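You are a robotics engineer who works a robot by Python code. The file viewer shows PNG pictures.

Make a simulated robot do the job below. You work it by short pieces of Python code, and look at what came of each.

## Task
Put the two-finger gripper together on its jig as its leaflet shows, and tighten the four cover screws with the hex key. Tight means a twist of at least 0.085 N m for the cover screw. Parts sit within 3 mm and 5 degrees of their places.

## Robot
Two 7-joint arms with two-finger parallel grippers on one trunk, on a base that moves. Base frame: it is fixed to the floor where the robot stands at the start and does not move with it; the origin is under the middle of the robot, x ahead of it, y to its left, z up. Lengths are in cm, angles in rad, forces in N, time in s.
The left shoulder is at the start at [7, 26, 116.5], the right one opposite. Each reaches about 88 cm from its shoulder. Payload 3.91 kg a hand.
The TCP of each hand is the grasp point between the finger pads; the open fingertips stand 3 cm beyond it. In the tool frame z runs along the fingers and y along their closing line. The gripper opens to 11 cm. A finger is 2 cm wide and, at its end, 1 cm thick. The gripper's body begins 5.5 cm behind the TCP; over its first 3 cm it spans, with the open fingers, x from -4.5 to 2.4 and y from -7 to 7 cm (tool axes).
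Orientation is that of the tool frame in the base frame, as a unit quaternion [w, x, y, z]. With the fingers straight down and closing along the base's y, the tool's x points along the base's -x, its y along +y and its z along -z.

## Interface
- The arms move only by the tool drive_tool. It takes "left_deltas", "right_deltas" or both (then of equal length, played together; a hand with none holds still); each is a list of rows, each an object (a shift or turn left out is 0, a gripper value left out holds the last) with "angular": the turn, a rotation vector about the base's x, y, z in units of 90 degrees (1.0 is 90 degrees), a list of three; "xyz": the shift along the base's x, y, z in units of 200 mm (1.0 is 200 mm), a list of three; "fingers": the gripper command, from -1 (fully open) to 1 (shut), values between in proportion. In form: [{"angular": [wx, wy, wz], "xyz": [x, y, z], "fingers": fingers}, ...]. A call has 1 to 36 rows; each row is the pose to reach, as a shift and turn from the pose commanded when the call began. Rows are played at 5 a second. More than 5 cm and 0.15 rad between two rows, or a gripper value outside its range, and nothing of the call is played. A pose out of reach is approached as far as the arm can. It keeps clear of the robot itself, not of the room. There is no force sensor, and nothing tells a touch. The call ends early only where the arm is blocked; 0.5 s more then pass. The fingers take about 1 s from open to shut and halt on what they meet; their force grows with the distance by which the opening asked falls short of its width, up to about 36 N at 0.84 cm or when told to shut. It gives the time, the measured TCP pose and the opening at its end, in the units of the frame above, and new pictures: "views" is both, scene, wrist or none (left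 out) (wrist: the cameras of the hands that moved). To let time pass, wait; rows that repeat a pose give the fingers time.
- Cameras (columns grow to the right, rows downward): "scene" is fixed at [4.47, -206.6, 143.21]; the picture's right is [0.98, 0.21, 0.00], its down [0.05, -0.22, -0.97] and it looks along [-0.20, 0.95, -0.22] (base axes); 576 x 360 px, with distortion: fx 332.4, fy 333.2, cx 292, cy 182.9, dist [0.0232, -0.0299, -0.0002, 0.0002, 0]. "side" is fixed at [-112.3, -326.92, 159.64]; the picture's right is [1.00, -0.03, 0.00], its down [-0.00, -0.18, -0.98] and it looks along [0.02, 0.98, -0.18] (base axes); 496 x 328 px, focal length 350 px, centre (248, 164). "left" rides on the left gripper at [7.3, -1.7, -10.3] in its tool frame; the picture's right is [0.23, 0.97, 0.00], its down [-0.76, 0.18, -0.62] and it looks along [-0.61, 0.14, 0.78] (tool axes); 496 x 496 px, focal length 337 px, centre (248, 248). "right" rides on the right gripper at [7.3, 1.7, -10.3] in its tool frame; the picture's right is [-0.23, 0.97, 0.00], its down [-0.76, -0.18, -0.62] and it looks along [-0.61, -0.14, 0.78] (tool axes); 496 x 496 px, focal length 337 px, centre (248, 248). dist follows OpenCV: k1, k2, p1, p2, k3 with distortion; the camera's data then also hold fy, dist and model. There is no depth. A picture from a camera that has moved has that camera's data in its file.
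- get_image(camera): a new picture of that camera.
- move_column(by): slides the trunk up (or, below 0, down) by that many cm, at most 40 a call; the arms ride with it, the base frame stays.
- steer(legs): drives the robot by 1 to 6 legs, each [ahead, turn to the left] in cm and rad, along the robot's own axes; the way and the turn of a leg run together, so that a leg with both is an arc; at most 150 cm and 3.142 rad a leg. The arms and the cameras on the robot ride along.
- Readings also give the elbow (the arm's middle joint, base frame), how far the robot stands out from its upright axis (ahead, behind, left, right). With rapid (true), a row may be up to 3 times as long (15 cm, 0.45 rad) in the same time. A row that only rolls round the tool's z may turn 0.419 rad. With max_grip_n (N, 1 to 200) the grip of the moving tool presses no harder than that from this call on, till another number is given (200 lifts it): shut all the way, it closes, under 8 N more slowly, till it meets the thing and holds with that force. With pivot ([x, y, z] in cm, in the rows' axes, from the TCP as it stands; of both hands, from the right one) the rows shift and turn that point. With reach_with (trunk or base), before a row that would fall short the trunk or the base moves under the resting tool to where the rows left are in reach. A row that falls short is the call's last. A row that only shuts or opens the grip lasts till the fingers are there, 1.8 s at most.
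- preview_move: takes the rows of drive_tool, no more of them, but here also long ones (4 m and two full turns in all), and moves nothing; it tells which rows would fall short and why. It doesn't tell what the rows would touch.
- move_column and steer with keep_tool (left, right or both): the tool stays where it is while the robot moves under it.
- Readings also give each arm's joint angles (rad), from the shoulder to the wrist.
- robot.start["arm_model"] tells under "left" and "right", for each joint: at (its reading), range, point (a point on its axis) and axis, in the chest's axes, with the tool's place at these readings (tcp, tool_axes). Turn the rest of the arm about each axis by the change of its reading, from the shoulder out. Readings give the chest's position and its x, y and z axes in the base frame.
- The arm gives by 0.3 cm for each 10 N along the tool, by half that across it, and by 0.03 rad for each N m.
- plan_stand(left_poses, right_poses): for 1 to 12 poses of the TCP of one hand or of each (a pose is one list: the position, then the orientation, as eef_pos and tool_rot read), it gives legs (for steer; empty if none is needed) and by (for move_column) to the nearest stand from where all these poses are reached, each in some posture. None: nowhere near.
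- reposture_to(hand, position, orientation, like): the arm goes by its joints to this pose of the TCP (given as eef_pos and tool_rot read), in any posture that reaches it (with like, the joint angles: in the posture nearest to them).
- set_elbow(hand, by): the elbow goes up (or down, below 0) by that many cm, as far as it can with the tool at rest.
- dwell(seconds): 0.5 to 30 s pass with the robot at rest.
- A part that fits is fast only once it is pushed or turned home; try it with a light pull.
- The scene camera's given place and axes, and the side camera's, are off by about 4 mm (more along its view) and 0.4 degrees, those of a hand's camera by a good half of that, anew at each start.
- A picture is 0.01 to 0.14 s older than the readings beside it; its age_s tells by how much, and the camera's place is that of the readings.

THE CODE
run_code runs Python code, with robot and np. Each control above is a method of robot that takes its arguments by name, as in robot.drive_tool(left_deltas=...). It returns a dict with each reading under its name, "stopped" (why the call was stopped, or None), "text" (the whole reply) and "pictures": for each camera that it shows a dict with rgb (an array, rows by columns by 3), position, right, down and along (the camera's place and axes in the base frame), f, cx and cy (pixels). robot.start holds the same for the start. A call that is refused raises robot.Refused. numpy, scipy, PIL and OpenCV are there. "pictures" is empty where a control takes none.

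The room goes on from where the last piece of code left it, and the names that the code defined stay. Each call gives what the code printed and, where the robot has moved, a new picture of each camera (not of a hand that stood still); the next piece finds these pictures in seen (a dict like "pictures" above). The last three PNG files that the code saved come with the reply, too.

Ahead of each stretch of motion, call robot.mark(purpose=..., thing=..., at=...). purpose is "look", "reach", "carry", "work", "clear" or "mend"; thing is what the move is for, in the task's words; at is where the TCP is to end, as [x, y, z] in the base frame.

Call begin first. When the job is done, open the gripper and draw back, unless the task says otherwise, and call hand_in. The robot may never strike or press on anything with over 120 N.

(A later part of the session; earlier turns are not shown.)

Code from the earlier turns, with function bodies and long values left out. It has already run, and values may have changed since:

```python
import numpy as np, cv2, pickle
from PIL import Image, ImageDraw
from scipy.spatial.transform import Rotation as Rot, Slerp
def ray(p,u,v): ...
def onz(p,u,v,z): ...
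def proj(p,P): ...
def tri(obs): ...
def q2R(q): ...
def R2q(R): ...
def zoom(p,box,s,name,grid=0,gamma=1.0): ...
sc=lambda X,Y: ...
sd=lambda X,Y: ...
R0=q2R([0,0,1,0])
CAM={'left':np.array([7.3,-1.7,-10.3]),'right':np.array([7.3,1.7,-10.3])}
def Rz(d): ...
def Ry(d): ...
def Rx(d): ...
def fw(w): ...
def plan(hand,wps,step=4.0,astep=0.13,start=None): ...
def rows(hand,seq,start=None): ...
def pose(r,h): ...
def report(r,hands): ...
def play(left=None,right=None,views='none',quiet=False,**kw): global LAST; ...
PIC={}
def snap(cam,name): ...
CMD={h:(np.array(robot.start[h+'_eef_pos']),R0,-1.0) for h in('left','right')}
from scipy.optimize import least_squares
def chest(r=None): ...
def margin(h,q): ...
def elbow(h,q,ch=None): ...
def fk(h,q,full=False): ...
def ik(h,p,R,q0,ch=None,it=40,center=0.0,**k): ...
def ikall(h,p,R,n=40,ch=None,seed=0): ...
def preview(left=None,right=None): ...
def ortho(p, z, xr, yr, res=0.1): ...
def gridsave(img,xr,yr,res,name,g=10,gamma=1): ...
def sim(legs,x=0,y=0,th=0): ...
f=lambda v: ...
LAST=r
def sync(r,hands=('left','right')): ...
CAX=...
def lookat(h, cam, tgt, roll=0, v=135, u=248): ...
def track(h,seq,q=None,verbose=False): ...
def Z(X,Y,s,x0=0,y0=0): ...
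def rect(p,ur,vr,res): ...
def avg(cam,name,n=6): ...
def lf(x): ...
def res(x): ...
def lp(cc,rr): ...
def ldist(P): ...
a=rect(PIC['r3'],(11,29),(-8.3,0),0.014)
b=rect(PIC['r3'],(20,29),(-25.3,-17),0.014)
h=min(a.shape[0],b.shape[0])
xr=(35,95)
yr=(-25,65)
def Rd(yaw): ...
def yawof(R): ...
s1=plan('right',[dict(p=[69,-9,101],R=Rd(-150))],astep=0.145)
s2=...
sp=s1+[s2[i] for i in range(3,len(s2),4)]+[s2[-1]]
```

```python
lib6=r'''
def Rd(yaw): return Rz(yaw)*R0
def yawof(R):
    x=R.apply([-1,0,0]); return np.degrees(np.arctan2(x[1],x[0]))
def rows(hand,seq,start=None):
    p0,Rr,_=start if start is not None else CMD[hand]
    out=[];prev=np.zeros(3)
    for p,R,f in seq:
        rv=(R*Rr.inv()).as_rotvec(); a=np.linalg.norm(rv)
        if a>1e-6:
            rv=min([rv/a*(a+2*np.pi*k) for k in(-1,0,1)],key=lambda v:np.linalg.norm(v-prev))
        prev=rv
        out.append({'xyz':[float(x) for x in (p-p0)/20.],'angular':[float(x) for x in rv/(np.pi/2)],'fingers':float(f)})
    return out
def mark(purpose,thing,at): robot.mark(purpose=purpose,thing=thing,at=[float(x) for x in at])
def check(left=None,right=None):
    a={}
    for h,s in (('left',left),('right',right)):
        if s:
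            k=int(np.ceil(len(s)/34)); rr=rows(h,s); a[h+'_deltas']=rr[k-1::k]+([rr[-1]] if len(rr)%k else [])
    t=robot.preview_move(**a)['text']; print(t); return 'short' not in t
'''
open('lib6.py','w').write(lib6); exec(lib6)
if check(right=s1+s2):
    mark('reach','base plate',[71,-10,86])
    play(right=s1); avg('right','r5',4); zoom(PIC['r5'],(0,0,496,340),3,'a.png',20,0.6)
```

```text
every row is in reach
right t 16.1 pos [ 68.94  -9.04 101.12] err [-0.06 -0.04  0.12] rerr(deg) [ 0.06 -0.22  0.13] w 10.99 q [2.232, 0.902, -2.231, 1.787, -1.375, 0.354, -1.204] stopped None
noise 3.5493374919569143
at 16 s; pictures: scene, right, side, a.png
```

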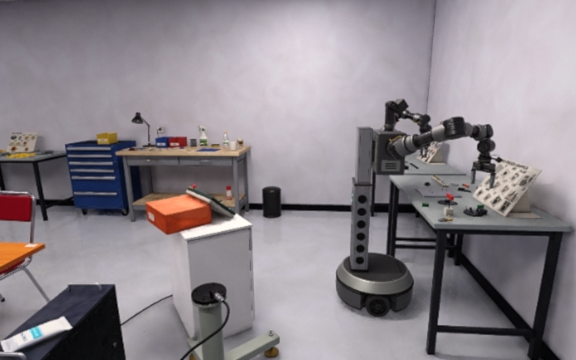

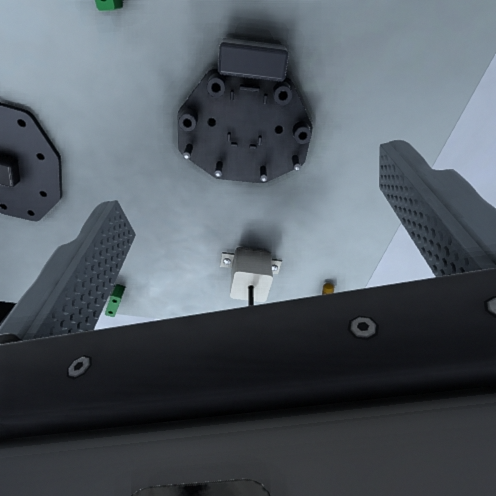

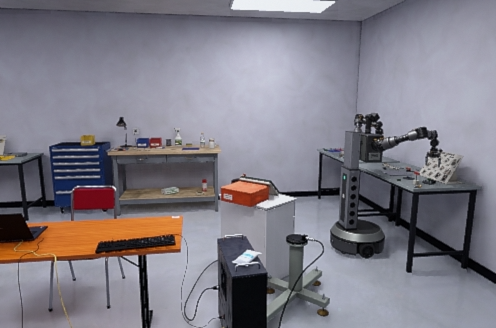

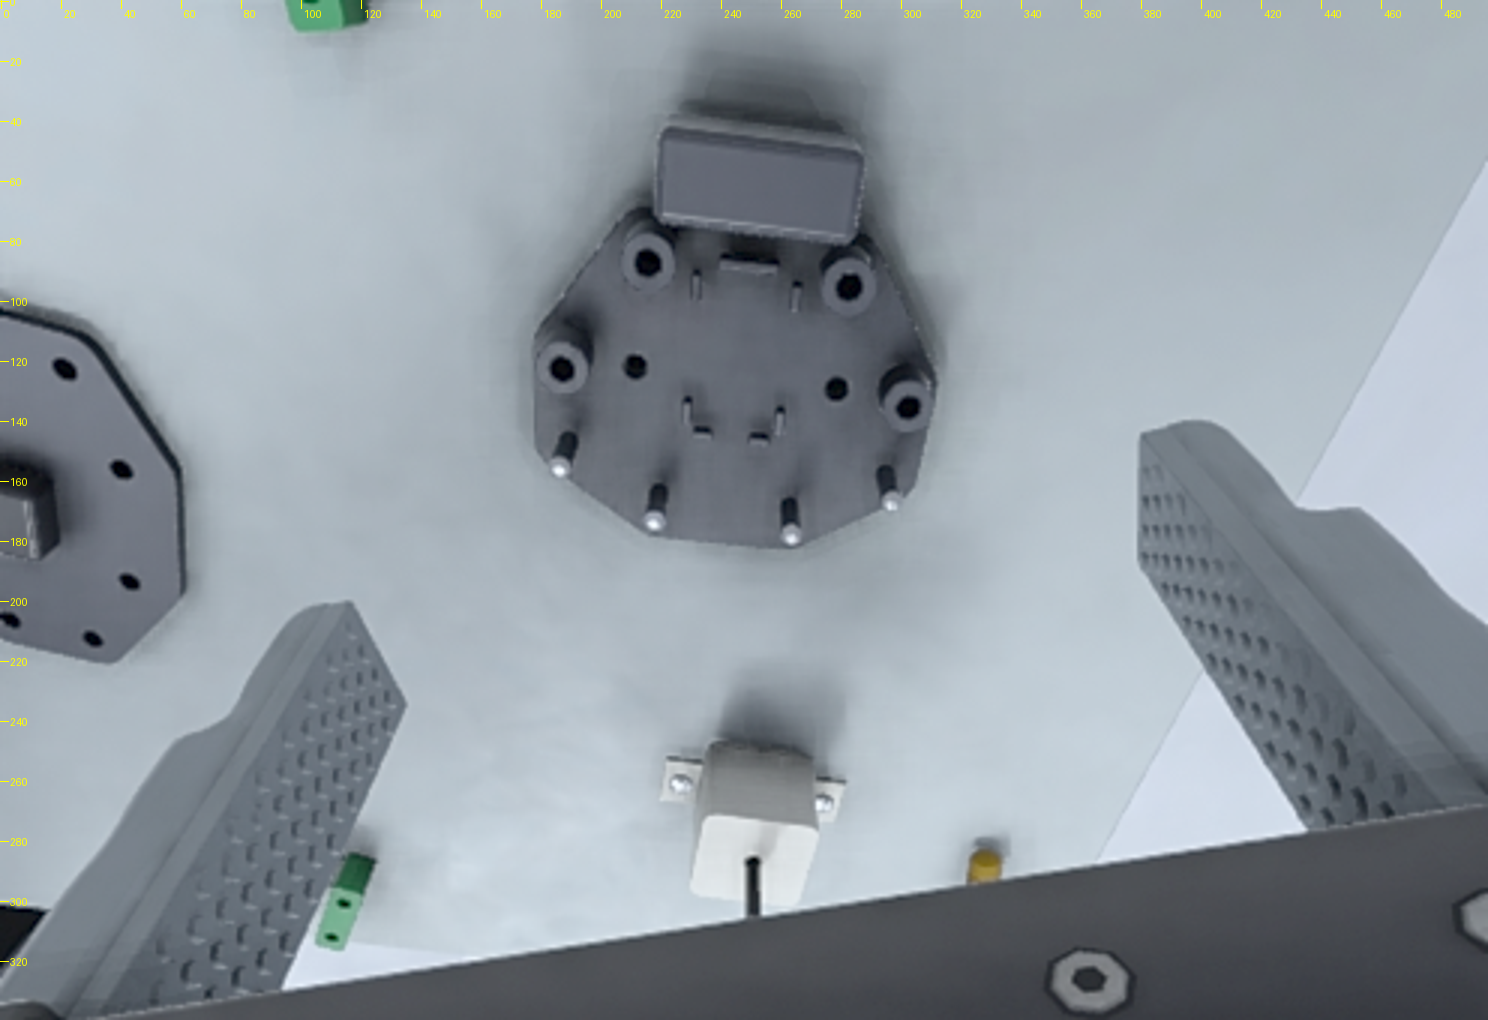

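```python
lib7=r'''
from scipy import ndimage as ndi
def blob(p,u,v,r=8,dark=True,ch=None,frac=0.5):
    rgb=p['rgb'].astype(float); g=rgb.mean(2) if ch is None else rgb@np.array(ch,float)
    if not dark: g=-g
    S=4; n=int(r*2*S)+1
    xs=u+(np.arange(n)-n//2)/S; ys=v+(np.arange(n)-n//2)/S; X,Y=np.meshgrid(xs,ys)
    a=ndi.map_coordinates(g,[Y,X],order=1,mode='nearest'); d=np.hypot(X-u,Y-v)
    lo=np.percentile(a[d<r*0.45],15); hi=np.median(a[(d>r*0.8)&(d<r)])
    m=(a<lo+frac*(hi-lo))&(d<r); lab,k=ndi.label(m)
    cand=np.where(m,d,1e9); i=lab.flat[cand.argmin()]; m=ndi.binary_fill_holes(lab==i)
    c=np.array([X[m].mean(),Y[m].mean()]); ev=np.linalg.eigvalsh(np.cov(X[m],Y[m]))
    return c,4*np.sqrt(ev[::-1])
def Z(X,Y,s,x0=0,y0=0): return (x0+(X+.5)/s-.5,y0+(Y+.5)/s-.5)
'''
open('lib7.py','w').write(lib7); exec(lib7)
p5=PIC['r5'];p2=PIC['r2']
for a,b in [((648,262),(12,300)),((561,369),(31,350))][::-1]:
    for bb in [(12,300),(31,350)]:
        print(a,bb,tri([(p5,*blob(p5,*Z(*a,3),6.5)[0]),(p2,*blob(p2,*Z(*bb,2),5)[0])]))
for a,b in [((65,368),(186,130)),((121,469),(125,81))]:
    print(tri([(p5,*blob(p5,*Z(*a,3),7)[0]),(p2,*blob(p2,*Z(*b,2),7)[0])]))
for a in [(635,366),(836,389)]:
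    c,d=blob(p5,*Z(*a,3),7); print(c,d,onz(p5,*c,82.5))
print([onz(p5,*Z(*a,3),84.0) for a in [(660,126),(864,150),(857,245),(656,222)]])
```

```text
(561, 369) (12, 300) (array([66.15, -4.93, 84.15]), [0.27218717151456284, 0.27218717151455135])
(561, 369) (31, 350) (array([67.46, -4.8 , 86.82]), [0.19052528982168934, 0.1905252898216853])
(648, 262) (12, 300) (array([68.15, -6.85, 80.97]), [0.8447992957014835, 0.8447992957014654])
(648, 262) (31, 350) (array([69.35, -6.52, 84.14]), [0.28308185291179194, 0.28308185291178534])
(array([61.58,  8.47, 82.64]), [0.3013761334273, 0.3013761334273153])
(array([58.9 ,  7.16, 82.69]), [0.30840708468768907, 0.3084070846876856])
[211.28 121.84] [8.41 7.83] [66.41 -6.58 82.5 ]
[278.39 129.21] [8.22 7.77] [ 67.46 -12.21  82.5 ]
[array([72.47, -5.91, 84.  ]), array([ 73.39, -10.63,  84.  ]), array([ 71.41, -11.2 ,  84.  ]), array([70.48, -6.3 , 84.  ])]
at 16 s; pictures: none, as the robot has not moved
```

```python
s1=plan('right',[dict(p=[70.5,-8.8,96.5],rv=[0,0,np.radians(-100)],w=7.5)],astep=0.148)
play(right=s1); avg('right','r6',4)
s2=plan('right',[dict(p=[71.95,-8.5,90.5],rv=[0,0,np.radians(-99.3)])],astep=0.148)
play(right=s2); avg('right','r7',4)
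zoom(PIC['r6'],(0,0,496,340),2,'a.png',20,0.6); zoom(PIC['r7'],(0,0,496,340),3,'b.png',20,0.6)
```

```text
right t 19.5 pos [70.47 -8.94 96.61] err [-0.03 -0.14  0.11] rerr(deg) [-0.12  0.23 -0.21] w 7.52 q [2.075, 0.902, -2.171, 1.726, -1.339, 0.272, 0.518] stopped None
noise 5.0334844198740605
right t 22.4 pos [72.01 -8.52 90.52] err [ 0.06 -0.02  0.02] rerr(deg) [-0.03  0.34 -0.15] w 7.52 q [1.885, 0.89, -2.091, 1.646, -1.288, 0.178, 2.217] stopped None
noise 6.964778269061771
at 22 s; pictures: scene, right, side, a.png, b.png
```

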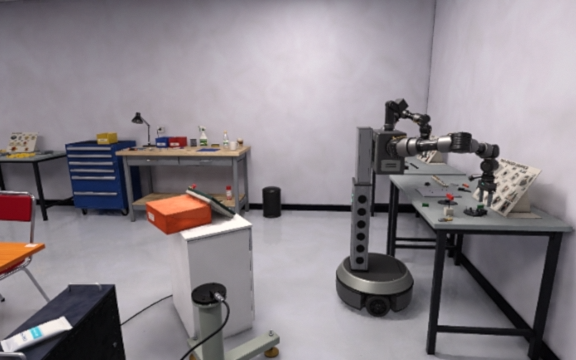

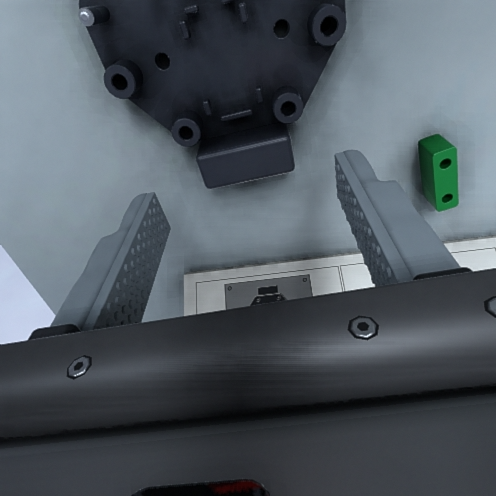

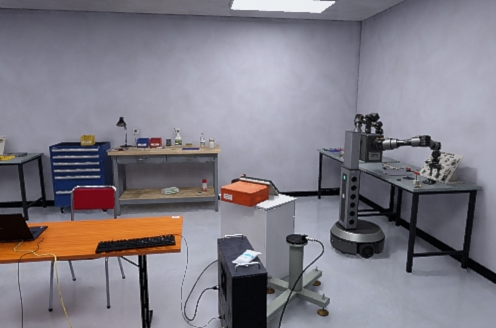

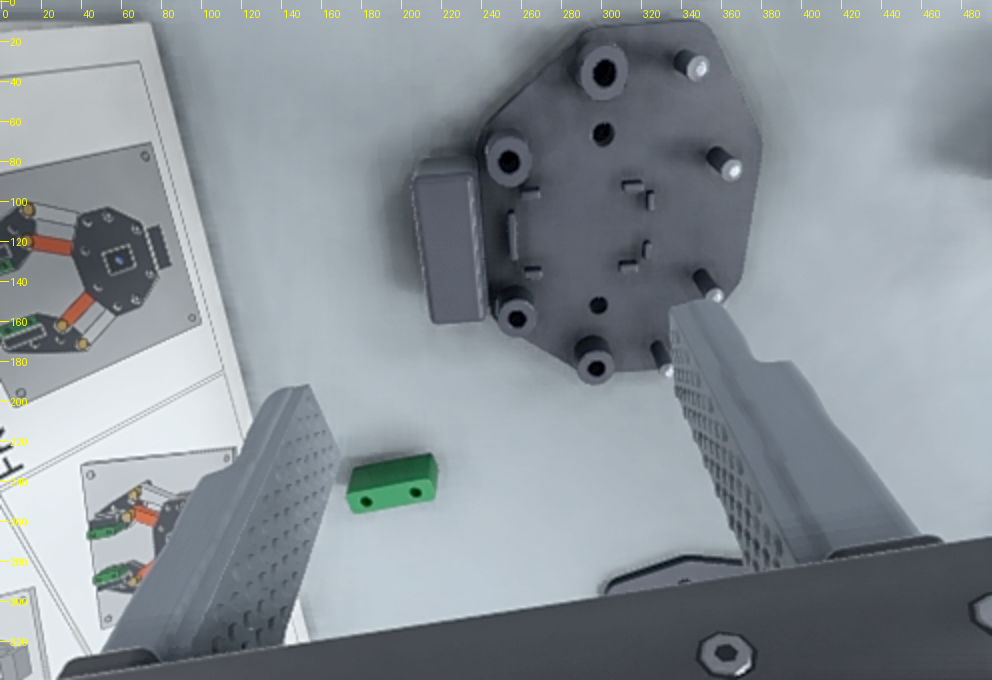

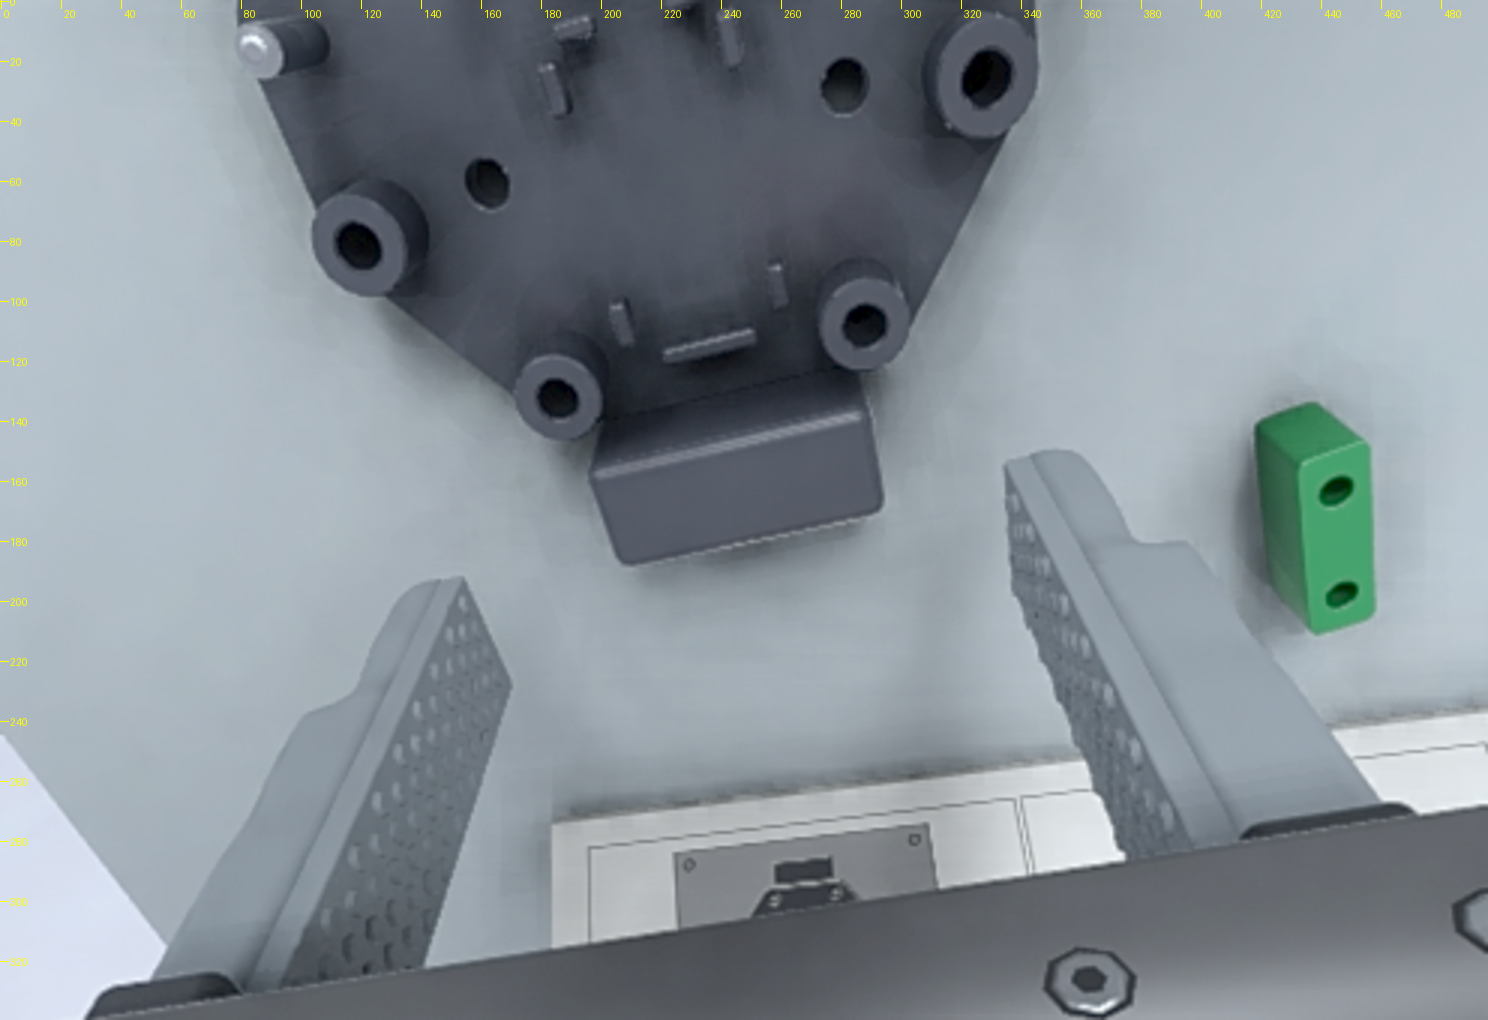

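```python
lib8=r'''
def gray(p,ch=None,gam=0.6):
    a=(p['rgb'].astype(float)/255)**gam*255
    return a.mean(2) if ch is None else a@np.array(ch,float)
def cam_of(name): 
    return CAMS.get(name) or corr(PIC[name],'left' if name[0]=='l' else 'right')
def corr(p,h,he=None,d=None):
    he=HE[h] if he is None else he
    M=np.c_[p['right'],p['down'],p['along']]; U,_,Vt=np.linalg.svd(M); M=U@Vt
    pos=np.array(p['position'])+M@he[:3]; M2=M@cv2.Rodrigues(np.array(he[3:6]))[0]
    if d is not None:
        tcp=np.array(p['position'])-M@(CAX[h]@CAM[h]); dR=cv2.Rodrigues(np.array(d[3:6]))[0]
        pos=tcp+dR@(pos-tcp)+d[:3]; M2=dR@M2
    return dict(position=pos,right=M2[:,0],down=M2[:,1],along=M2[:,2],f=p['f'],cx=p['cx']+PP[0],cy=p['cy']+PP[1],rgb=p.get('rgb'))
def circ(P,r,n=48,a0=0,a1=360,nrm=None):
    a=np.radians(np.linspace(a0,a1,n,endpoint=False)); return np.array(P)+r*np.c_[np.cos(a),np.sin(a),0*a]
def edgepts(g,uv,nr,w,sign=1):
    t=np.arange(-w,w+.01,0.1); X=uv[:,0,None]+nr[:,0,None]*t; Y=uv[:,1,None]+nr[:,1,None]*t
    a=ndi.map_coordinates(g,[Y,X],order=3,mode='nearest'); d=ndi.gaussian_filter1d(a,5,axis=1,order=1,mode='nearest')*10
    d=d*sign if sign else np.abs(d)
    i=d.argmax(1); st=d.max(1); st[(i<2)|(i>len(t)-3)]=0
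    st[(uv.min(1)<1.5)|(uv.max(1)>493.5)]=0
    return uv+nr*t[i][:,None],st
def fitcirc(name,uv0,z,r,sign=1,ch=None,w=(3.5,2,1.5),arc=(0,360),fixr=False,cam=None):
    """fit a level circle (radius ~r cm, at height z) near pixel uv0; returns centre pixel, radius, rms px, n"""
    c=cam or cam_of(name); g=gray(PIC[name],ch); P=onz(c,*uv0,z); x=np.array([P[0],P[1],r])
    for ww in w:
        C=circ([x[0],x[1],z],x[2],48,*arc); uv=proj(c,C); nr=proj(c,circ([x[0],x[1],z],x[2]*1.02,48,*arc))-uv
        tg=proj(c,circ([x[0],x[1],z],x[2],48,arc[0]+1,arc[1]+1))-uv; n2=np.c_[tg[:,1],-tg[:,0]]; n2/=np.linalg.norm(n2,axis=1)[:,None]; n2*=np.sign((n2*nr).sum(1))[:,None]
        e,st=edgepts(g,uv,n2,ww,sign); ok=st>max(1e-6,0.25*np.percentile(st,75))
        E=np.array([onz(c,*q,z) for q in e[ok]])[:,:2]; sc=c['f']/((P-c['position'])@c['along'])
        s=least_squares(lambda v:np.r_[(np.linalg.norm(E-v[:2],axis=1)-v[2])*sc,(v[2]-r)*sc*(30 if fixr else 0.3)],x,loss='cauchy',f_scale=0.3); x=s.x
    return proj(c,[x[0],x[1],z]),x[2],float(np.sqrt(np.median(s.fun**2))),int(ok.sum())
OBS={}   # (pic,landmark)->(u,v,sigma)
def ba(sp=0.06,sr=0.0025,verbose=True,pics=None,extra=None):
    ob={k:v for k,v in OBS.items() if pics is None or k[0] in pics}
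    pn=sorted({k[0] for k in ob}); ln=sorted({k[1] for k in ob})
    for l in ln:
        if l not in LM: LM[l]=tri([(cam_of(k[0]),*v[:2]) for k,v in ob.items() if k[1]==l])[0]
    L0=np.array([LM[l] for l in ln]); x0=np.r_[HE['left'],HE['right'],np.concatenate([DP.get(p,np.zeros(6)) for p in pn]),L0.ravel()]
    by={p:[(ln.index(k[1]),)+tuple(v) for k,v in ob.items() if k[0]==p] for p in pn}; by={p:np.array(v) for p,v in by.items()}
    def un(x): return {'left':x[:6],'right':x[6:12]},x[12:12+6*len(pn)].reshape(-1,6),x[12+6*len(pn):].reshape(-1,3)
    def f(x):
        he,dp,L=un(x); r=[]
        for i,p in enumerate(pn):
            h='left' if p[0]=='l' else 'right'; c=corr(PIC[p],h,he[h],dp[i]); b=by[p]
            r.append(((proj(c,L[b[:,0].astype(int)])-b[:,1:3])/b[:,3:4]).ravel())
        r.append((dp/np.r_[[sp]*3,[sr]*3]).ravel())
        for h in he: r.append(he[h]/np.r_[[.2]*3,[.005]*3])
        r.append((L-L0).ravel()/20)
        if extra: r.append(np.array(extra(dict(zip(ln,L)),he)))
        return np.concatenate(r)
    s=least_squares(f,x0,loss='soft_l1',f_scale=2,x_scale=np.r_[np.tile([.1]*3+[.003]*3,2+len(pn)),[.1]*L0.size],max_nfev=30)
    he,dp,L=un(s.x); HE.update(he)
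    for i,p in enumerate(pn): DP[p]=dp[i]; CAMS[p]=corr(PIC[p],'left' if p[0]=='l' else 'right',None,dp[i])
    LM.update(zip(ln,L))
    if verbose:
        print('cost',round(s.cost,1),'HE',{h:(he[h][:3].round(3),np.degrees(he[h][3:]).round(2)) for h in he})
        for p in pn:
            b=by[p]; e=proj(CAMS[p],L[b[:,0].astype(int)])-b[:,1:3]; w=np.linalg.norm(e,axis=1)
            print(p,DP[p][:3],np.degrees(DP[p][3:]),'rms %.2f worst %s %.2f'%(np.sqrt((w**2).mean()),ln[int(b[w.argmax(),0])],w.max()))
    return s
'''
open('lib8.py','w').write(lib8); exec(lib8)
HE={'left':np.zeros(6),'right':np.zeros(6)};CAMS={};DP={};LM={};PP=[0.,0.]
def addc(pic,l,XY,s,z,r,sig=0.25,x0=0,y0=0,**k):
    uv,rr,e,n=fitcirc(pic,Z(*XY,s,x0,y0),z,r,**k); OBS[pic,l]=(uv[0],uv[1],sig); print(pic,l,uv,'r %.3f e %.2f n %d'%(rr,e,n))
D={'r5':(3,dict(bRR=(648,262),bRL=(849,287),bFR=(561,369),bFL=(908,407),jR=(635,366),jL=(836,389))),
'r6':(2,dict(bFL=(604,72),bRL=(509,161),jL=(603,133),jR=(598,304),bRR=(517,319),bFR=(596,368))),
'r7':(3,dict(bFL=(357,245),bRL=(557,398),bRR=(864,325),bFR=(986,76),jL=(487,183),jR=(845,87))),
'r2':(2,dict(bFR=(12,300),bRR=(31,350)))}
for pic,(s,d) in D.items():
    for l,XY in d.items(): addc(pic,'B0'+l,XY,s,84.1 if l[0]=='b' else 82.6,0.33,sig=0.25 if pic!='r2' else 0.5)
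for pic,s,a,b in [('r7',3,(1336,490),(1341,595)),('r6',2,(416,492),(366,501)),('r2',2,(191,351),(222,369))]:
    addc(pic,'G1a',a,s,84.,0.27,ch=[0,1,0]); addc(pic,'G1b',b,s,84.,0.27,ch=[0,1,0])
for pic,s,d in [('r5',3,dict(pOR=(560,467),pIR=(654,521),pIL=(791,536),pOL=(891,501))),('r6',2,dict(pOL=(699,67),pIL=(734,170))),('r7',3,dict(pOL=(256,47)))]:
    for l,XY in d.items(): OBS[pic,'B0'+l]=(*Z(*XY,s),0.7)
for pic,s,d in [('r5',3,dict(c1=(65,368),c2=(121,469))),('r2',2,dict(c1=(186,130),c2=(125,81)))]:
    for l,XY in d.items(): addc(pic,'C0'+l,XY,s,82.65,0.3)
LM['B0pOR']=np.array([64.,-5,84.5]);LM['B0pIR']=np.array([62.,-8,84.5])
ba()
for l in LM: print(l,LM[l])
```

```text
r5 B0bRR [215.48  87.25] r 0.319 e 0.09 n 48
r5 B0bRL [282.62  95.3 ] r 0.322 e 0.10 n 48
r5 B0bFR [186.94 122.68] r 0.319 e 0.09 n 48
r5 B0bFL [302.39 135.46] r 0.314 e 0.09 n 48
r5 B0jR [211.26 121.89] r 0.326 e 0.01 n 48
r5 B0jL [278.41 129.27] r 0.325 e 0.01 n 48
r6 B0bFL [301.97  36.24] r 0.331 e 0.10 n 48
r6 B0bRL [254.17  80.66] r 0.324 e 0.10 n 48
r6 B0jL [301.37  66.91] r 0.342 e 0.10 n 48
r6 B0jR [298.82 152.3 ] r 0.334 e 0.01 n 48
r6 B0bRR [258.17 159.09] r 0.317 e 0.12 n 48
r6 B0bFR [297.83 183.89] r 0.320 e 0.09 n 48
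r7 B0bFL [119.29  81.79] r 0.329 e 0.10 n 48
r7 B0bRL [185.53 132.51] r 0.333 e 0.10 n 48
r7 B0bRR [287.74 108.17] r 0.335 e 0.17 n 48
r7 B0bFR [328.3   25.69] r 0.332 e 0.17 n 48
r7 B0jL [161.99  60.72] r 0.352 e 0.17 n 48
r7 B0jR [281.3   28.34] r 0.354 e 0.13 n 48
r2 B0bFR [  4.42 151.48] r 0.271 e 0.13 n 48
r2 B0bRR [ 17.82 170.81] r 0.444 e 0.29 n 30
r7 G1a [444.88 163.36] r 0.277 e 0.09 n 48
r7 G1b [446.67 197.87] r 0.278 e 0.12 n 48
r6 G1a [207.27 245.85] r 0.233 e 0.10 n 48
r6 G1b [182.5  250.47] r 0.238 e 0.11 n 48
r2 G1a [ 95.09 174.62] r 0.228 e 0.02 n 48
r2 G1b [110.16 184.79] r 0.255 e 0.09 n 48
r5 C0c1 [ 21.16 122.62] r 0.294 e 0.07 n 48
r5 C0c2 [ 40.07 156.17] r 0.291 e 0.03 n 48
r2 C0c1 [92.93 64.56] r 0.317 e 0.08 n 48
r2 C0c2 [62.89 40.39] r 0.319 e 0.04 n 43
cost 29.5 HE {'left': (array([0., 0., 0.]), array([0., 0., 0.])), 'right': (array([0.09, 0.05, 0.1 ]), array([-0.29,  0.09, -0.28]))}
r2 [0.01 0.   0.02] [-0.1  -0.03  0.03] rms 2.22 worst B0bRR 5.40
r5 [ 0.01 -0.02 -0.02] [-0.02 -0.03  0.07] rms 0.13 worst B0pOL 0.32
r6 [0.01 0.02 0.  ] [0.04 0.   0.06] rms 0.17 worst B0pOL 0.32
r7 [-0.03 -0.01 -0.  ] [ 0.02 -0.   -0.15] rms 0.15 worst B0pOL 0.31
B0pOR [63.65 -5.42 84.64]
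B0pIR [62.62 -8.33 84.21]
B0bFL [ 68.03 -13.99  84.58]
B0bFR [66.31 -4.98 84.64]
B0bRL [ 70.39 -11.41  84.59]
B0bRR [69.45 -6.49 84.56]
B0jL [ 67.5  -12.25  83.22]
B0jR [66.46 -6.76 83.23]
B0pIL [ 63.77 -12.12  85.12]
B0pOL [ 65.55 -14.5   85.01]
C0c1 [61.66  8.28 82.98]
C0c2 [59.    6.99 83.  ]
G1a [72.57  1.71 84.49]
G1b [74.64  2.47 84.5 ]
at 22 s; pictures: none, as the robot has not moved
```

```python
del OBS['r2','B0bRR']; OBS['r2','B0bFR']=(4.42,151.48,1.5)
def tile(items,name,s=10,gamma=0.6):
    ims=[]
    for p,(u,v),r in items:
        u=int(u);v=int(v); ims.append(np.array(zoom(p,(max(u-r,0),max(v-r,0),max(u-r,0)+2*r,max(v-r,0)+2*r),s,'/tmp/t.png',10,gamma)))
    Image.fromarray(np.hstack(ims)).save(name)
tile([(PIC['r5'],(122,217),24),(PIC['r5'],(388,165),28-4),(PIC['r7'],(158,210),24),(PIC['r7'],(342,174),24)],'a.png',8)
def toolcam(h):
    p=dict(position=CAM[h],right=CAX[h][0],down=CAX[h][1],along=CAX[h][2],f=337.2,cx=248.,cy=248.); return corr(p,h)
for w in (10.99,7.52):
    print([proj(toolcam('right'),[sx,sy*w/2,3]) for sy in(-1,1) for sx in (1,-1)])
p=PIC['r7']; pp,RR=pose(LAST,'right'); print(RR.inv().apply(p['position']-pp), RR.inv().apply(np.array([p['right'],p['down'],p['along']])).round(4))
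```

```text
[array([121.38, 194.86]), array([140.05, 230.15]), array([373.17, 141.71]), array([372.97, 185.1 ])]
[array([157.63, 187.2 ]), array([173.84, 223.62]), array([329.66, 150.89]), array([333.  , 192.83])]
[  7.3    1.65 -10.33] [[-0.23  0.97 -0.  ]
 [-0.76 -0.18 -0.63]
 [-0.61 -0.14  0.78]]
at 22 s; pictures: t.png, a.png
```

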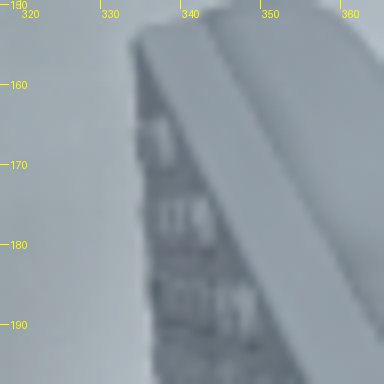

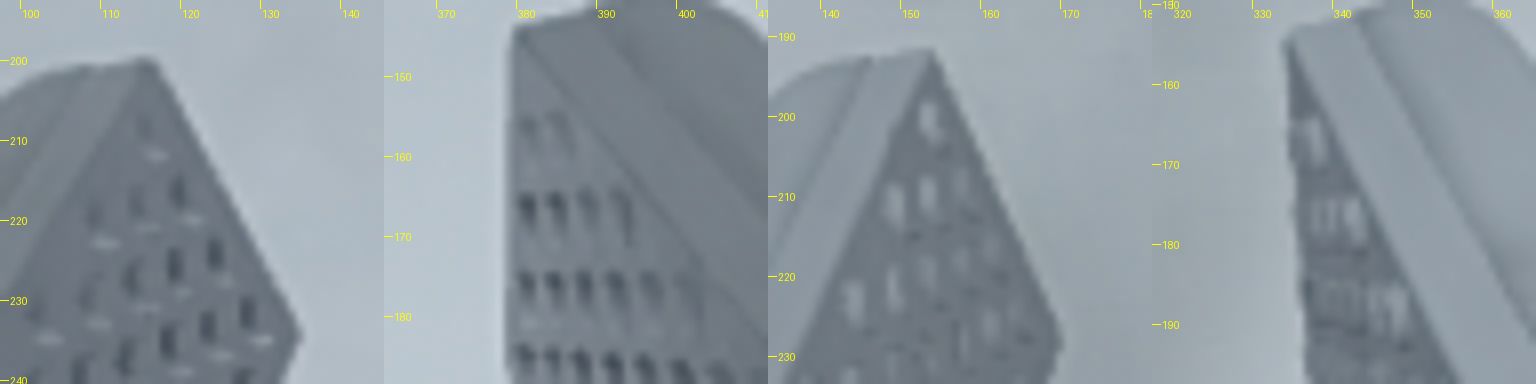

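```python
np.set_printoptions(precision=3)
for h in('left','right'):
    for i in range(2):
        r=robot.get_image(camera=h); p=r['pictures'][h]
        rr=r if h+'_eef_pos' in r else LAST
        pp,RR=pose(rr,h); print(h,h+'_eef_pos' in r,pp,RR.inv().apply(p['position']-pp), RR.inv().apply(np.array([p['right'],p['down'],p['along']])).ravel())
print(r['text'])
TIP={'right':[(10.99,1,-1,116.5,199.6),(10.99,-1,-1,135.2,234.3),(10.99,1,1,379.3,144.3),(7.52,1,-1,154.1,191.2),(7.52,-1,-1,170.4,228.3),(7.52,1,1,334.0,154.5)]}
def ftip(x): return np.concatenate([proj(toolcam('right'),[x[0]+sx*x[3],x[1]+sy*(w/2+x[4]),x[2]])-[u,v] for w,sx,sy,u,v in TIP['right']])
s=least_squares(ftip,[0,0,3,1,0]); print(s.x,s.fun)
```

```text
left False [ 51.72  78.38 103.88] [  7.167  -1.669 -10.19 ] [ 0.228  0.974  0.    -0.762  0.178 -0.623 -0.607  0.142  0.782]
left False [ 51.72  78.38 103.88] [  7.167  -1.669 -10.19 ] [ 0.228  0.974  0.    -0.762  0.178 -0.623 -0.607  0.142  0.782]
right False [72.01 -8.52 90.52] [  7.303   1.65  -10.326] [-0.225  0.974 -0.001 -0.76  -0.177 -0.626 -0.61  -0.14   0.78 ]
right False [72.01 -8.52 90.52] [  7.303   1.65  -10.326] [-0.225  0.974 -0.001 -0.76  -0.177 -0.626 -0.61  -0.14   0.78 ]
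taken
[0.163 0.042 2.371 0.964 0.014] [-0.139 -0.028  0.249  0.277  0.079  0.191 -0.12   0.493  0.103 -0.447 -0.141 -0.476]
at 22 s; pictures: none, as the robot has not moved
```

```python
p=robot.get_image(camera='left')['pictures']['left']; q=PIC['l1']
for k in('position','right','down','along'): print(k,np.array(p[k]).round(4).tolist(),np.array(q[k]).round(4).tolist())
a=gray(p)[:150,:380].astype(np.float32); b=gray(q)[:150,:380].astype(np.float32); print(cv2.phaseCorrelate(a,b))
def tcp_of(c,h):
    M=np.c_[c['right'],c['down'],c['along']]; R=Rot.from_matrix(M@CAX[h]); return np.array(c['position'])-R.apply(CAM[h]),R
for n,pc in [('r2',[58,20,111]),('r4',[76.36,-9.38,103.82]),('r5',[69,-9,101]),('r6',[70.5,-8.8,96.5]),('r7',[71.95,-8.5,90.5])]:
    t_,R=tcp_of(PIC[n],'right'); print(n,t_-pc,R.apply([0,0,1]),yawof(R))
print(LAST['text'])
```

```text
position [44.76, 75.99, 114.07] [44.75, 75.92, 114.07]
right [-0.326, 0.9454, -0.0001] [-0.3259, 0.9454, 0.0012]
down [0.7395, 0.255, 0.623] [0.7396, 0.2541, 0.6233]
along [0.589, 0.2029, -0.7823] [0.5889, 0.204, -0.7821]
((-0.28136879374693535, 0.17728074391459359), 1.0137570426199172)
r2 [ 0.038 -0.047  0.018] [ 0.284  0.101 -0.954] -2.363950113592389
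r4 [ 0.162 -0.037  0.069] [ 0.788  0.139 -0.599] -72.12925605204111
r5 [0.107 0.054 0.073] [ 0.003 -0.002 -1.   ] -150.03678840161092
r6 [ 0.045 -0.069 -0.058] [-0.002 -0.004 -1.   ] 109.86636424319309
r7 [ 0.091 -0.041  0.063] [-0.004  0.001 -1.   ] 10.675734787612193
t: 22.4
left_eef_pos: [51.72, 78.38, 103.88]
left_tool_rot: [0.0, -0.051, 0.999, 0.0]
left_gripper_width: 11.0
left_joint angles: [-0.456, 2.213, 0.431, 2.073, -1.178, 0.436, 2.447]
left_elbow: [29.19, 86.1, 136.93]
right_eef_pos: [72.01, -8.52, 90.52]
right_tool_rot: [-0.003, -0.092, 0.996, 0.0]
right_gripper_width: 7.52
right_joint angles: [1.885, 0.89, -2.091, 1.646, -1.288, 0.178, 2.217]
right_elbow: [53.22, -21.29, 123.26]
right joints allow a turn about the tool's z of: [0.698, -5.236]
trunk travel left (down, up): [-67.5, 26.5]
robot x, y, heading: [15.48, 28.79, 0.102]
stands out: [57.8, 28.4, 64.0, 61.8]
chest position: [15.49, 28.95, 116.54]
chest axes: [[0.9947, 0.1025, -0.0003], [-0.1025, 0.9947, 0.0], [0.0003, 0.0, 1.0]]
at 22 s; pictures: none, as the robot has not moved
```

```python
src=open('lib8.py').read().replace("ln=sorted({k[1] for k in ob})","ln=sorted({k[1] for k in ob})+['_tip']").replace("sp=0.06,sr=0.0025","sp=0.04,sr=0.0015").replace("OBS={} ","#OBS={} ")
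src=src.replace("        if extra:","""        tz,hw,po=L[-1]; r.append([po/0.03])
        for h in TIP:
            tc=toolcam(h,he[h]); T=np.array(TIP[h]); r.append(((proj(tc,np.c_[T[:,1]*hw,T[:,2]*(T[:,0]/2+po),tz+0*T[:,0]])-T[:,3:5])/0.5).ravel())
        if extra:""")
src+='''
def toolcam(h,he=None):
    p=dict(position=CAM[h],right=CAX[h][0],down=CAX[h][1],along=CAX[h][2],f=337.2,cx=248.,cy=248.); return corr(p,h,he)
def tcp_of(c,h):
    tc=toolcam(h); R=Rot.from_matrix(np.c_[c['right'],c['down'],c['along']]@np.c_[tc['right'],tc['down'],tc['along']].T)
    return np.array(c['position'])-R.apply(tc['position']),R
def tile(items,name,s=10,gamma=0.6):
    ims=[]
    for p,(u,v),r in items:
        u=int(np.clip(u,r,496-r));v=int(np.clip(v,r,496-r)); ims.append(np.array(zoom(p,(u-r,v-r,u+r,v+r),s,'/tmp/t.bmp',10,gamma)))
    Image.fromarray(np.hstack(ims)).save(name)
'''
open('lib8.py','w').write(src); exec(src)
LM['_tip']=np.array([2.4,1,0.])
ba()
for l in LM: print(l,LM[l])
c=CAMS['r7']; print(tcp_of(c,'right')[0],yawof(tcp_of(c,'right')[1]))
for a,b in [((660,126),(884,508)),((864,150),(624,567)),((857,245),(592,470)),((656,222),(866,408))]:
    print(tri([(CAMS['r5'],*Z(*a,3)),(c,*Z(*b,3))]))
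```

```text
cost 9.3 HE {'left': (array([0., 0., 0.]), array([0., 0., 0.])), 'right': (array([0.081, 0.181, 0.226]), array([ 0.02,  0.13, -0.37]))}
r2 [ 0.007 -0.008  0.012] [-0.038 -0.025  0.026] rms 0.22 worst B0bFR 0.49
r5 [ 0.027 -0.024 -0.017] [-0.031 -0.046 -0.013] rms 0.16 worst B0pOL 0.47
r6 [0.018 0.013 0.003] [ 0.019 -0.015  0.013] rms 0.09 worst B0pOL 0.18
r7 [-0.065  0.018  0.002] [-0.006  0.033 -0.023] rms 0.12 worst B0pOL 0.29
B0pOR [63.674 -5.434 84.63 ]
B0pIR [62.649 -8.331 84.193]
B0bFL [ 68.071 -13.96   84.67 ]
B0bFR [66.336 -4.99  84.651]
B0bRL [ 70.409 -11.387  84.659]
B0bRR [69.469 -6.504 84.636]
B0jL [ 67.54  -12.239  83.285]
B0jR [66.487 -6.773 83.248]
B0pIL [ 63.826 -12.098  85.184]
B0pOL [ 65.612 -14.46   85.119]
C0c1 [61.659  8.278 82.918]
C0c2 [59.011  6.985 82.928]
G1a [72.585  1.746 84.394]
G1b [74.653  2.507 84.395]
_tip [2.521 0.974 0.045]
[71.976 -8.523 90.564] 10.652635161364769
(array([72.386, -6.093, 84.885]), [0.002523702880823402, 0.002523702880823707])
(array([ 73.307, -10.622,  84.952]), [0.011400047706787977, 0.011400047706779723])
(array([ 71.446, -11.041,  85.106]), [0.12763136452787877, 0.1276313645278778])
(array([70.536, -6.492, 85.223]), [0.0025067690453089405, 0.0025067690453031343])
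at 22 s; pictures: none, as the robot has not moved
```

```python
def zat(c,uv,xy):
    o,d=ray(c,*uv); t=((np.array(xy)[:2]-o[:2])@d[:2])/(d[:2]@d[:2]); return o[2]+t*d[2]
for top,bot in [((1368,440),(1312,402)),((1299,462),(1256,422))]:
    T=onz(c,*Z(*top,3),84.39); print(T,zat(c,Z(*bot,3),T))
mark('reach','base plate',[72.2,-8.5,85.75])
s=plan('right',[dict(p=[72.17,-8.49,85.72],R=Rd(10.95),step=2.5,w=7.0),dict(w=0)])
play(right=s); avg('right','r8',4); zoom(PIC['r8'],(0,0,496,340),3,'a.png',20,0.6)
```

```text
[71.689  1.996 84.39 ] 82.40605977041399
[72.035  0.96  84.39 ] 82.54965717462346
right t 24.3 pos [72.15 -8.58 85.76] err [-0.02 -0.09  0.04] rerr(deg) [-0.022  0.228  0.072] w 4.74 q [1.796, 0.873, -2.129, 1.606, -1.183, 0.134, 2.197] stopped None
noise 4.2922733941968625
at 24 s; pictures: scene, right, side, a.png
```

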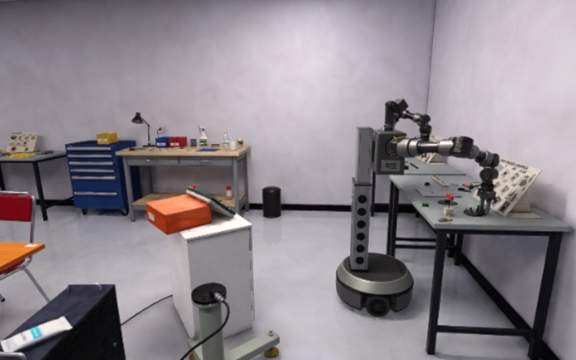

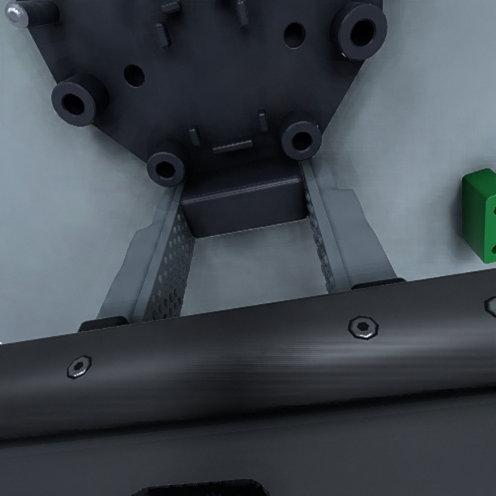

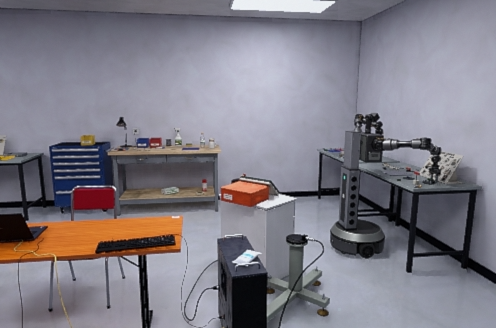

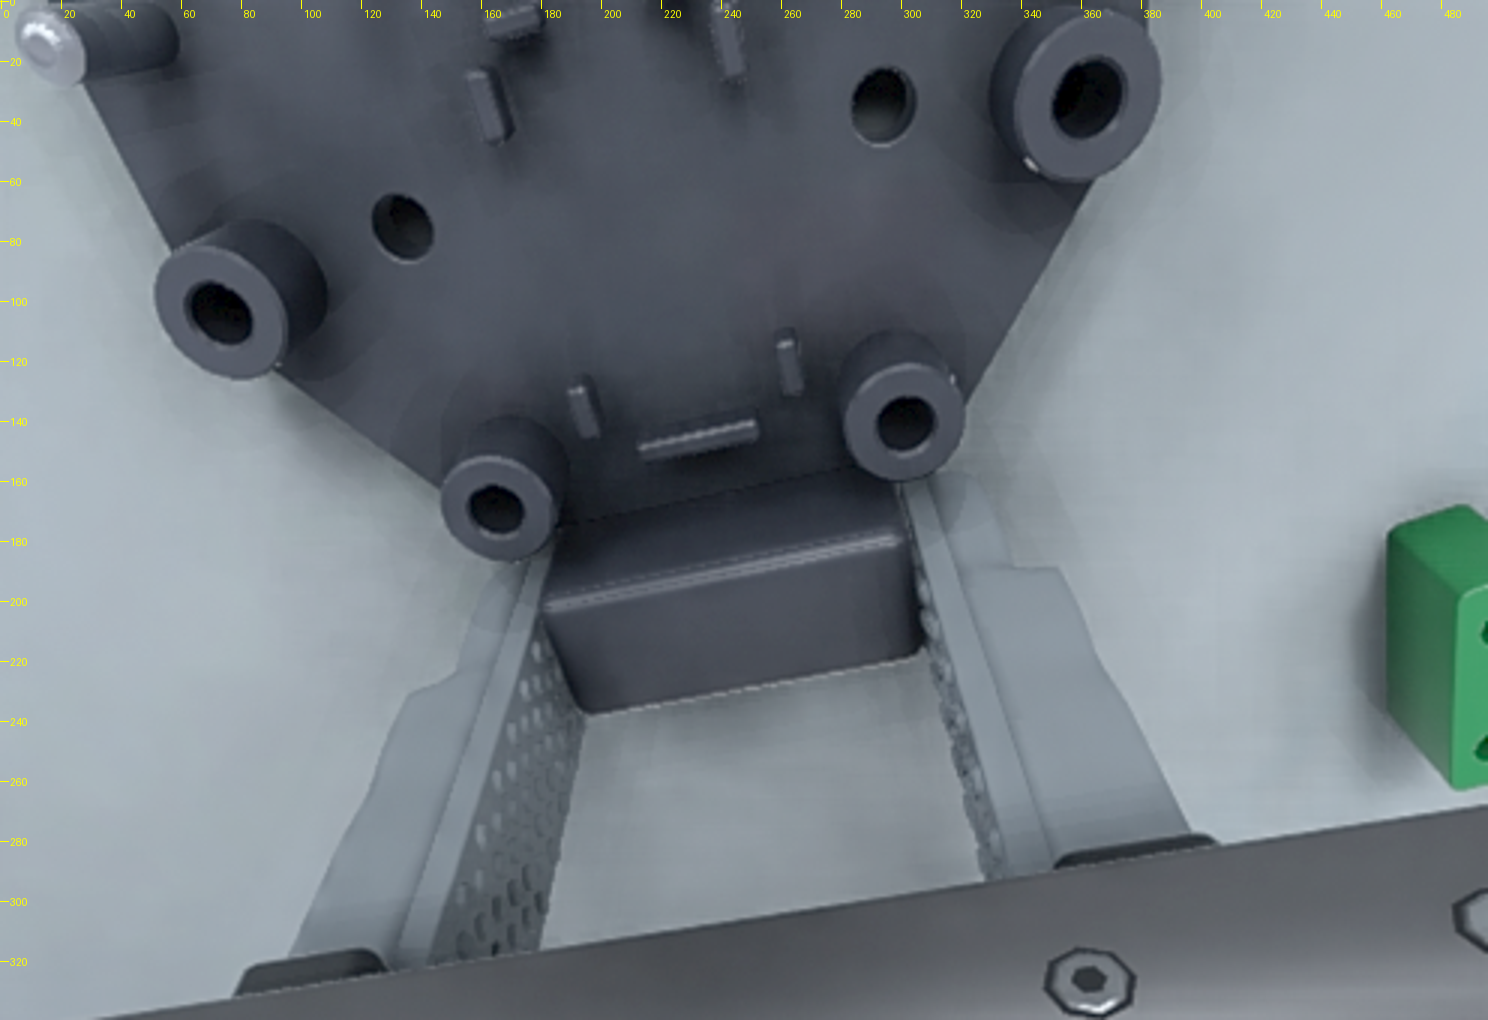

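```python
for l,XY in dict(bFL=(220,313),bRL=(496,509),bRR=(905,423),bFR=(1088,96),jL=(402,228),jR=(883,105)).items(): addc('r8','B0'+l,XY,3,LM['B0'+l][2],0.32)
for l,XY in dict(sNR=(119,335),sNL=(880,123),sFR=(433,1003),sFL=(982,900),hR=(463,535),hL=(668,485),fR1=(478,848),fR2=(521,909),fL1=(840,773),fL2=(835,847)).items(): OBS['r1','J'+l]=(*Z(*XY,4,80,10),0.7)
for l,XY in dict(sFR=(553,145),fR2=(618,48)).items(): OBS['r2','J'+l]=(*Z(*XY,2),0.7)
tile([(PIC['l0'],(100,168),40),(PIC['l0'],(175,265),40),(PIC['l0'],(195,111),40)],'a.png',6,0.8)
c8=cam_of('r8')
print([ (l,OBS['r8','B0'+l][:2]-proj(c8,LM['B0'+l])) for l in('bFL','bRL','bRR','bFR','jL','jR')])
tile([(PIC['l0'],(100,172),36),(PIC['l0'],(366,224),36)],'b.png',8,0.8)
```

```text
r8 B0bFL [ 73.525 104.468] r 0.315 e 0.09 n 48
r8 B0bRL [165.203 169.488] r 0.321 e 0.12 n 48
r8 B0bRR [301.249 140.826] r 0.324 e 0.10 n 48
r8 B0bFR [361.958  33.009] r 0.317 e 0.12 n 48
r8 B0jL [133.797  75.372] r 0.342 e 0.18 n 48
r8 B0jR [294.126  34.955] r 0.346 e 0.21 n 48
[('bFL', array([-0.521, -5.038])), ('bRL', array([-0.72 , -4.031])), ('bRR', array([ 0.165, -3.77 ])), ('bFR', array([ 0.73 , -4.571])), ('jL', array([-0.299, -4.762])), ('jR', array([ 0.292, -4.214]))]
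at 24 s; pictures: a.png, b.png
```

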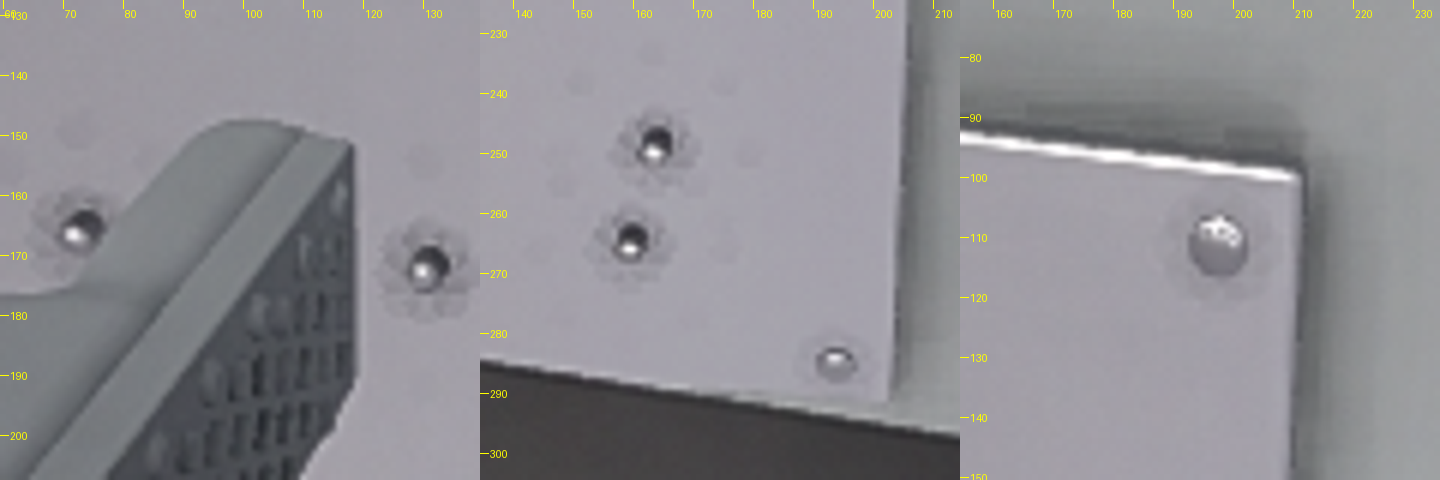

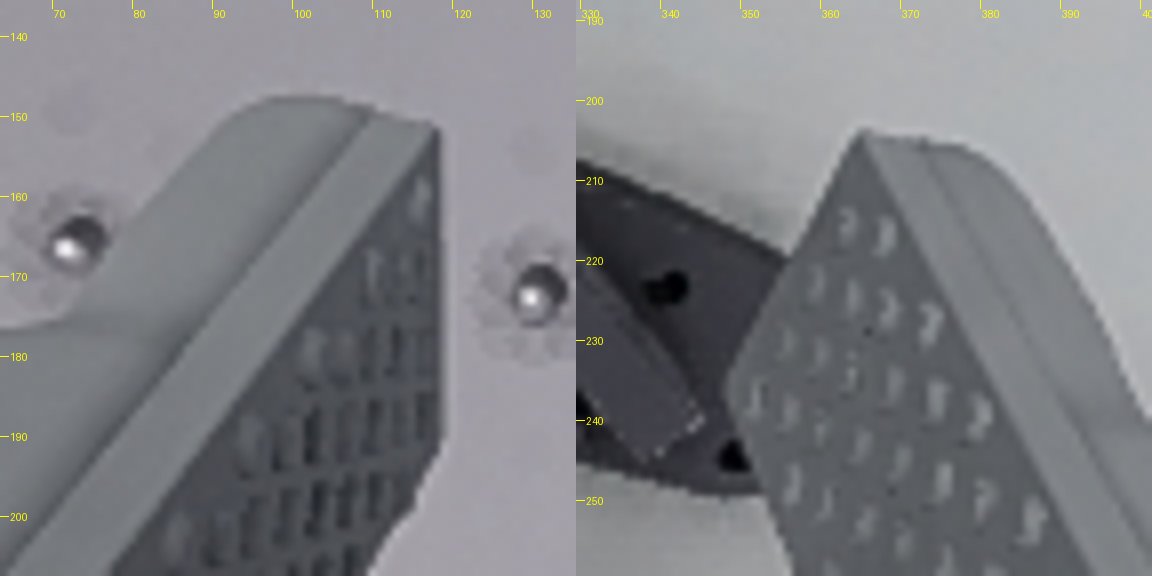

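```python
print(proj(c8,[72.035,0.96,82.55]),Z(1388,530,3),proj(c8,[71.689,1.996,82.406]),Z(1464,504,3))
for l,XY in dict(hR=(73.5,165.3),hL=(131,171.9),fL1=(163.5,248.6),fL2=(159.8,264.7),sNL=(197.7,111.4),sFL=(193.7,285)).items(): OBS['l0','J'+l]=(*XY,0.7)
TIP['left']=[(11.0,1,-1,118.4,151.2),(11.0,-1,-1,119.0,191.5),(11.0,1,1,365.4,203.6),(11.0,-1,1,348.0,236.3)]
for l in('JsNR','JhR','JfR1'): LM[l]=onz(cam_of('r1'),*OBS['r1',l][:2],83.3)
OBS['r7','G1k1']=(*Z(1256,422,3),0.7);OBS['r8','G1k1']=(*Z(1388,530,3),0.7);OBS['r7','G1k2']=(*Z(1312,402,3),0.7);OBS['r8','G1k2']=(*Z(1464,504,3),0.7)
LM['G1k1']=np.array([72.035,0.96,82.55]);LM['G1k2']=np.array([71.689,1.996,82.406])
ba()
for l in LM: print(l,LM[l])
```

```text
[461.573 178.626] (462.3333333333333, 176.33333333333334) [486.874 169.244] (487.6666666666667, 167.66666666666666)
cost 18.9 HE {'left': (array([ 0.151,  0.005, -0.462]), array([-0.01,  0.13,  0.03])), 'right': (array([0.097, 0.068, 0.46 ]), array([ 0.15,  0.07, -0.34]))}
l0 [ 0.    -0.001 -0.001] [-0.001  0.     0.011] rms 0.19 worst JhR 0.35
r1 [0.003 0.003 0.004] [ 0.005 -0.01  -0.005] rms 0.17 worst JhR 0.40
r2 [-0.005 -0.01   0.004] [-0.034  0.008  0.011] rms 0.17 worst B0bFR 0.42
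r5 [ 0.017 -0.018 -0.015] [-0.027 -0.032 -0.022] rms 0.17 worst B0pOL 0.50
r6 [ 0.003 -0.004  0.014] [ 0.014  0.006 -0.007] rms 0.09 worst B0jR 0.18
r7 [-0.117  0.021 -0.021] [ 0.019  0.04  -0.078] rms 0.28 worst G1k2 0.79
r8 [0.06  0.008 0.015] [-0.025 -0.012  0.083] rms 0.24 worst G1k2 0.61
B0pOR [63.768 -5.429 84.586]
B0pIR [62.747 -8.299 84.144]
B0bFL [ 68.034 -13.959  84.345]
B0bFR [66.318 -4.971 84.361]
B0bRL [ 70.379 -11.389  84.345]
B0bRR [69.448 -6.492 84.332]
B0jL [ 67.503 -12.235  82.953]
B0jR [66.465 -6.757 82.94 ]
B0pIL [ 63.784 -12.086  84.873]
B0pOL [ 65.572 -14.456  84.809]
C0c1 [61.663  8.306 82.65 ]
C0c2 [59.016  7.013 82.659]
G1a [72.584  1.76  84.086]
G1b [74.656  2.518 84.081]
_tip [2.742 0.966 0.028]
JsNR [45.933 23.138 83.25 ]
JhR [51.581 30.391 83.744]
JfR1 [61.618 28.594 83.198]
G1k1 [71.984  0.922 82.345]
G1k2 [71.594  1.803 82.413]
JfL1 [59.568 39.788 84.354]
JfL2 [62.11  39.535 84.378]
JfR2 [63.971 29.515 83.382]
JhL [50.902 35.889 83.915]
JsFL [64.592 43.918 84.383]
JsFR [67.705 25.723 83.138]
JsNL [43.7   41.461 83.821]
at 24 s; pictures: none, as the robot has not moved
```

```python
src=open('lib8.py').read().replace("np.r_[[.2]*3,[.005]*3]","np.r_[.2,.2,.45,[.005]*3]"); open('lib8.py','w').write(src); exec(src)
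B8={l:OBS.pop(('r8','B0'+l)) for l in('bFL','bRL','bRR','bFR','jL','jR')}
s1=plan('right',[dict(p=[72,-8.2,89],step=2),dict(p=[68,-1,93],rv=[0,0,np.radians(35)]),dict(p=[52,23,94],rv=[0,0,np.radians(105)])],astep=0.148)
s2=plan('right',[dict(p=[46,32.5,89],rv=[0,0,np.radians(35.6)])],start=s1[-1])
print(track('right',s1+s2))
if check(right=s1+s2):
    mark('carry','base plate',[46,32.5,86.3])
    play(right=s1); avg('right','r9',4); zoom(PIC['r9'],(0,0,496,340),3,'a.png',20,0.7)
```

```text
(array([ 1.91 , -0.182, -1.943,  2.21 , -1.03 ,  0.024,  0.753]), np.float64(0.17665608261097487), np.float64(0.002204647613785684))
every row is in reach
right t 29.5 pos [51.9  23.   93.91] err [-0.1   0.   -0.09] rerr(deg) [ 0.082 -0.14  -0.023] w 4.74 q [1.944, 0.194, -1.866, 2.344, -1.161, 0.113, 1.155] stopped None
noise 3.588413744920098
at 29 s; pictures: scene, right, side, a.png
```

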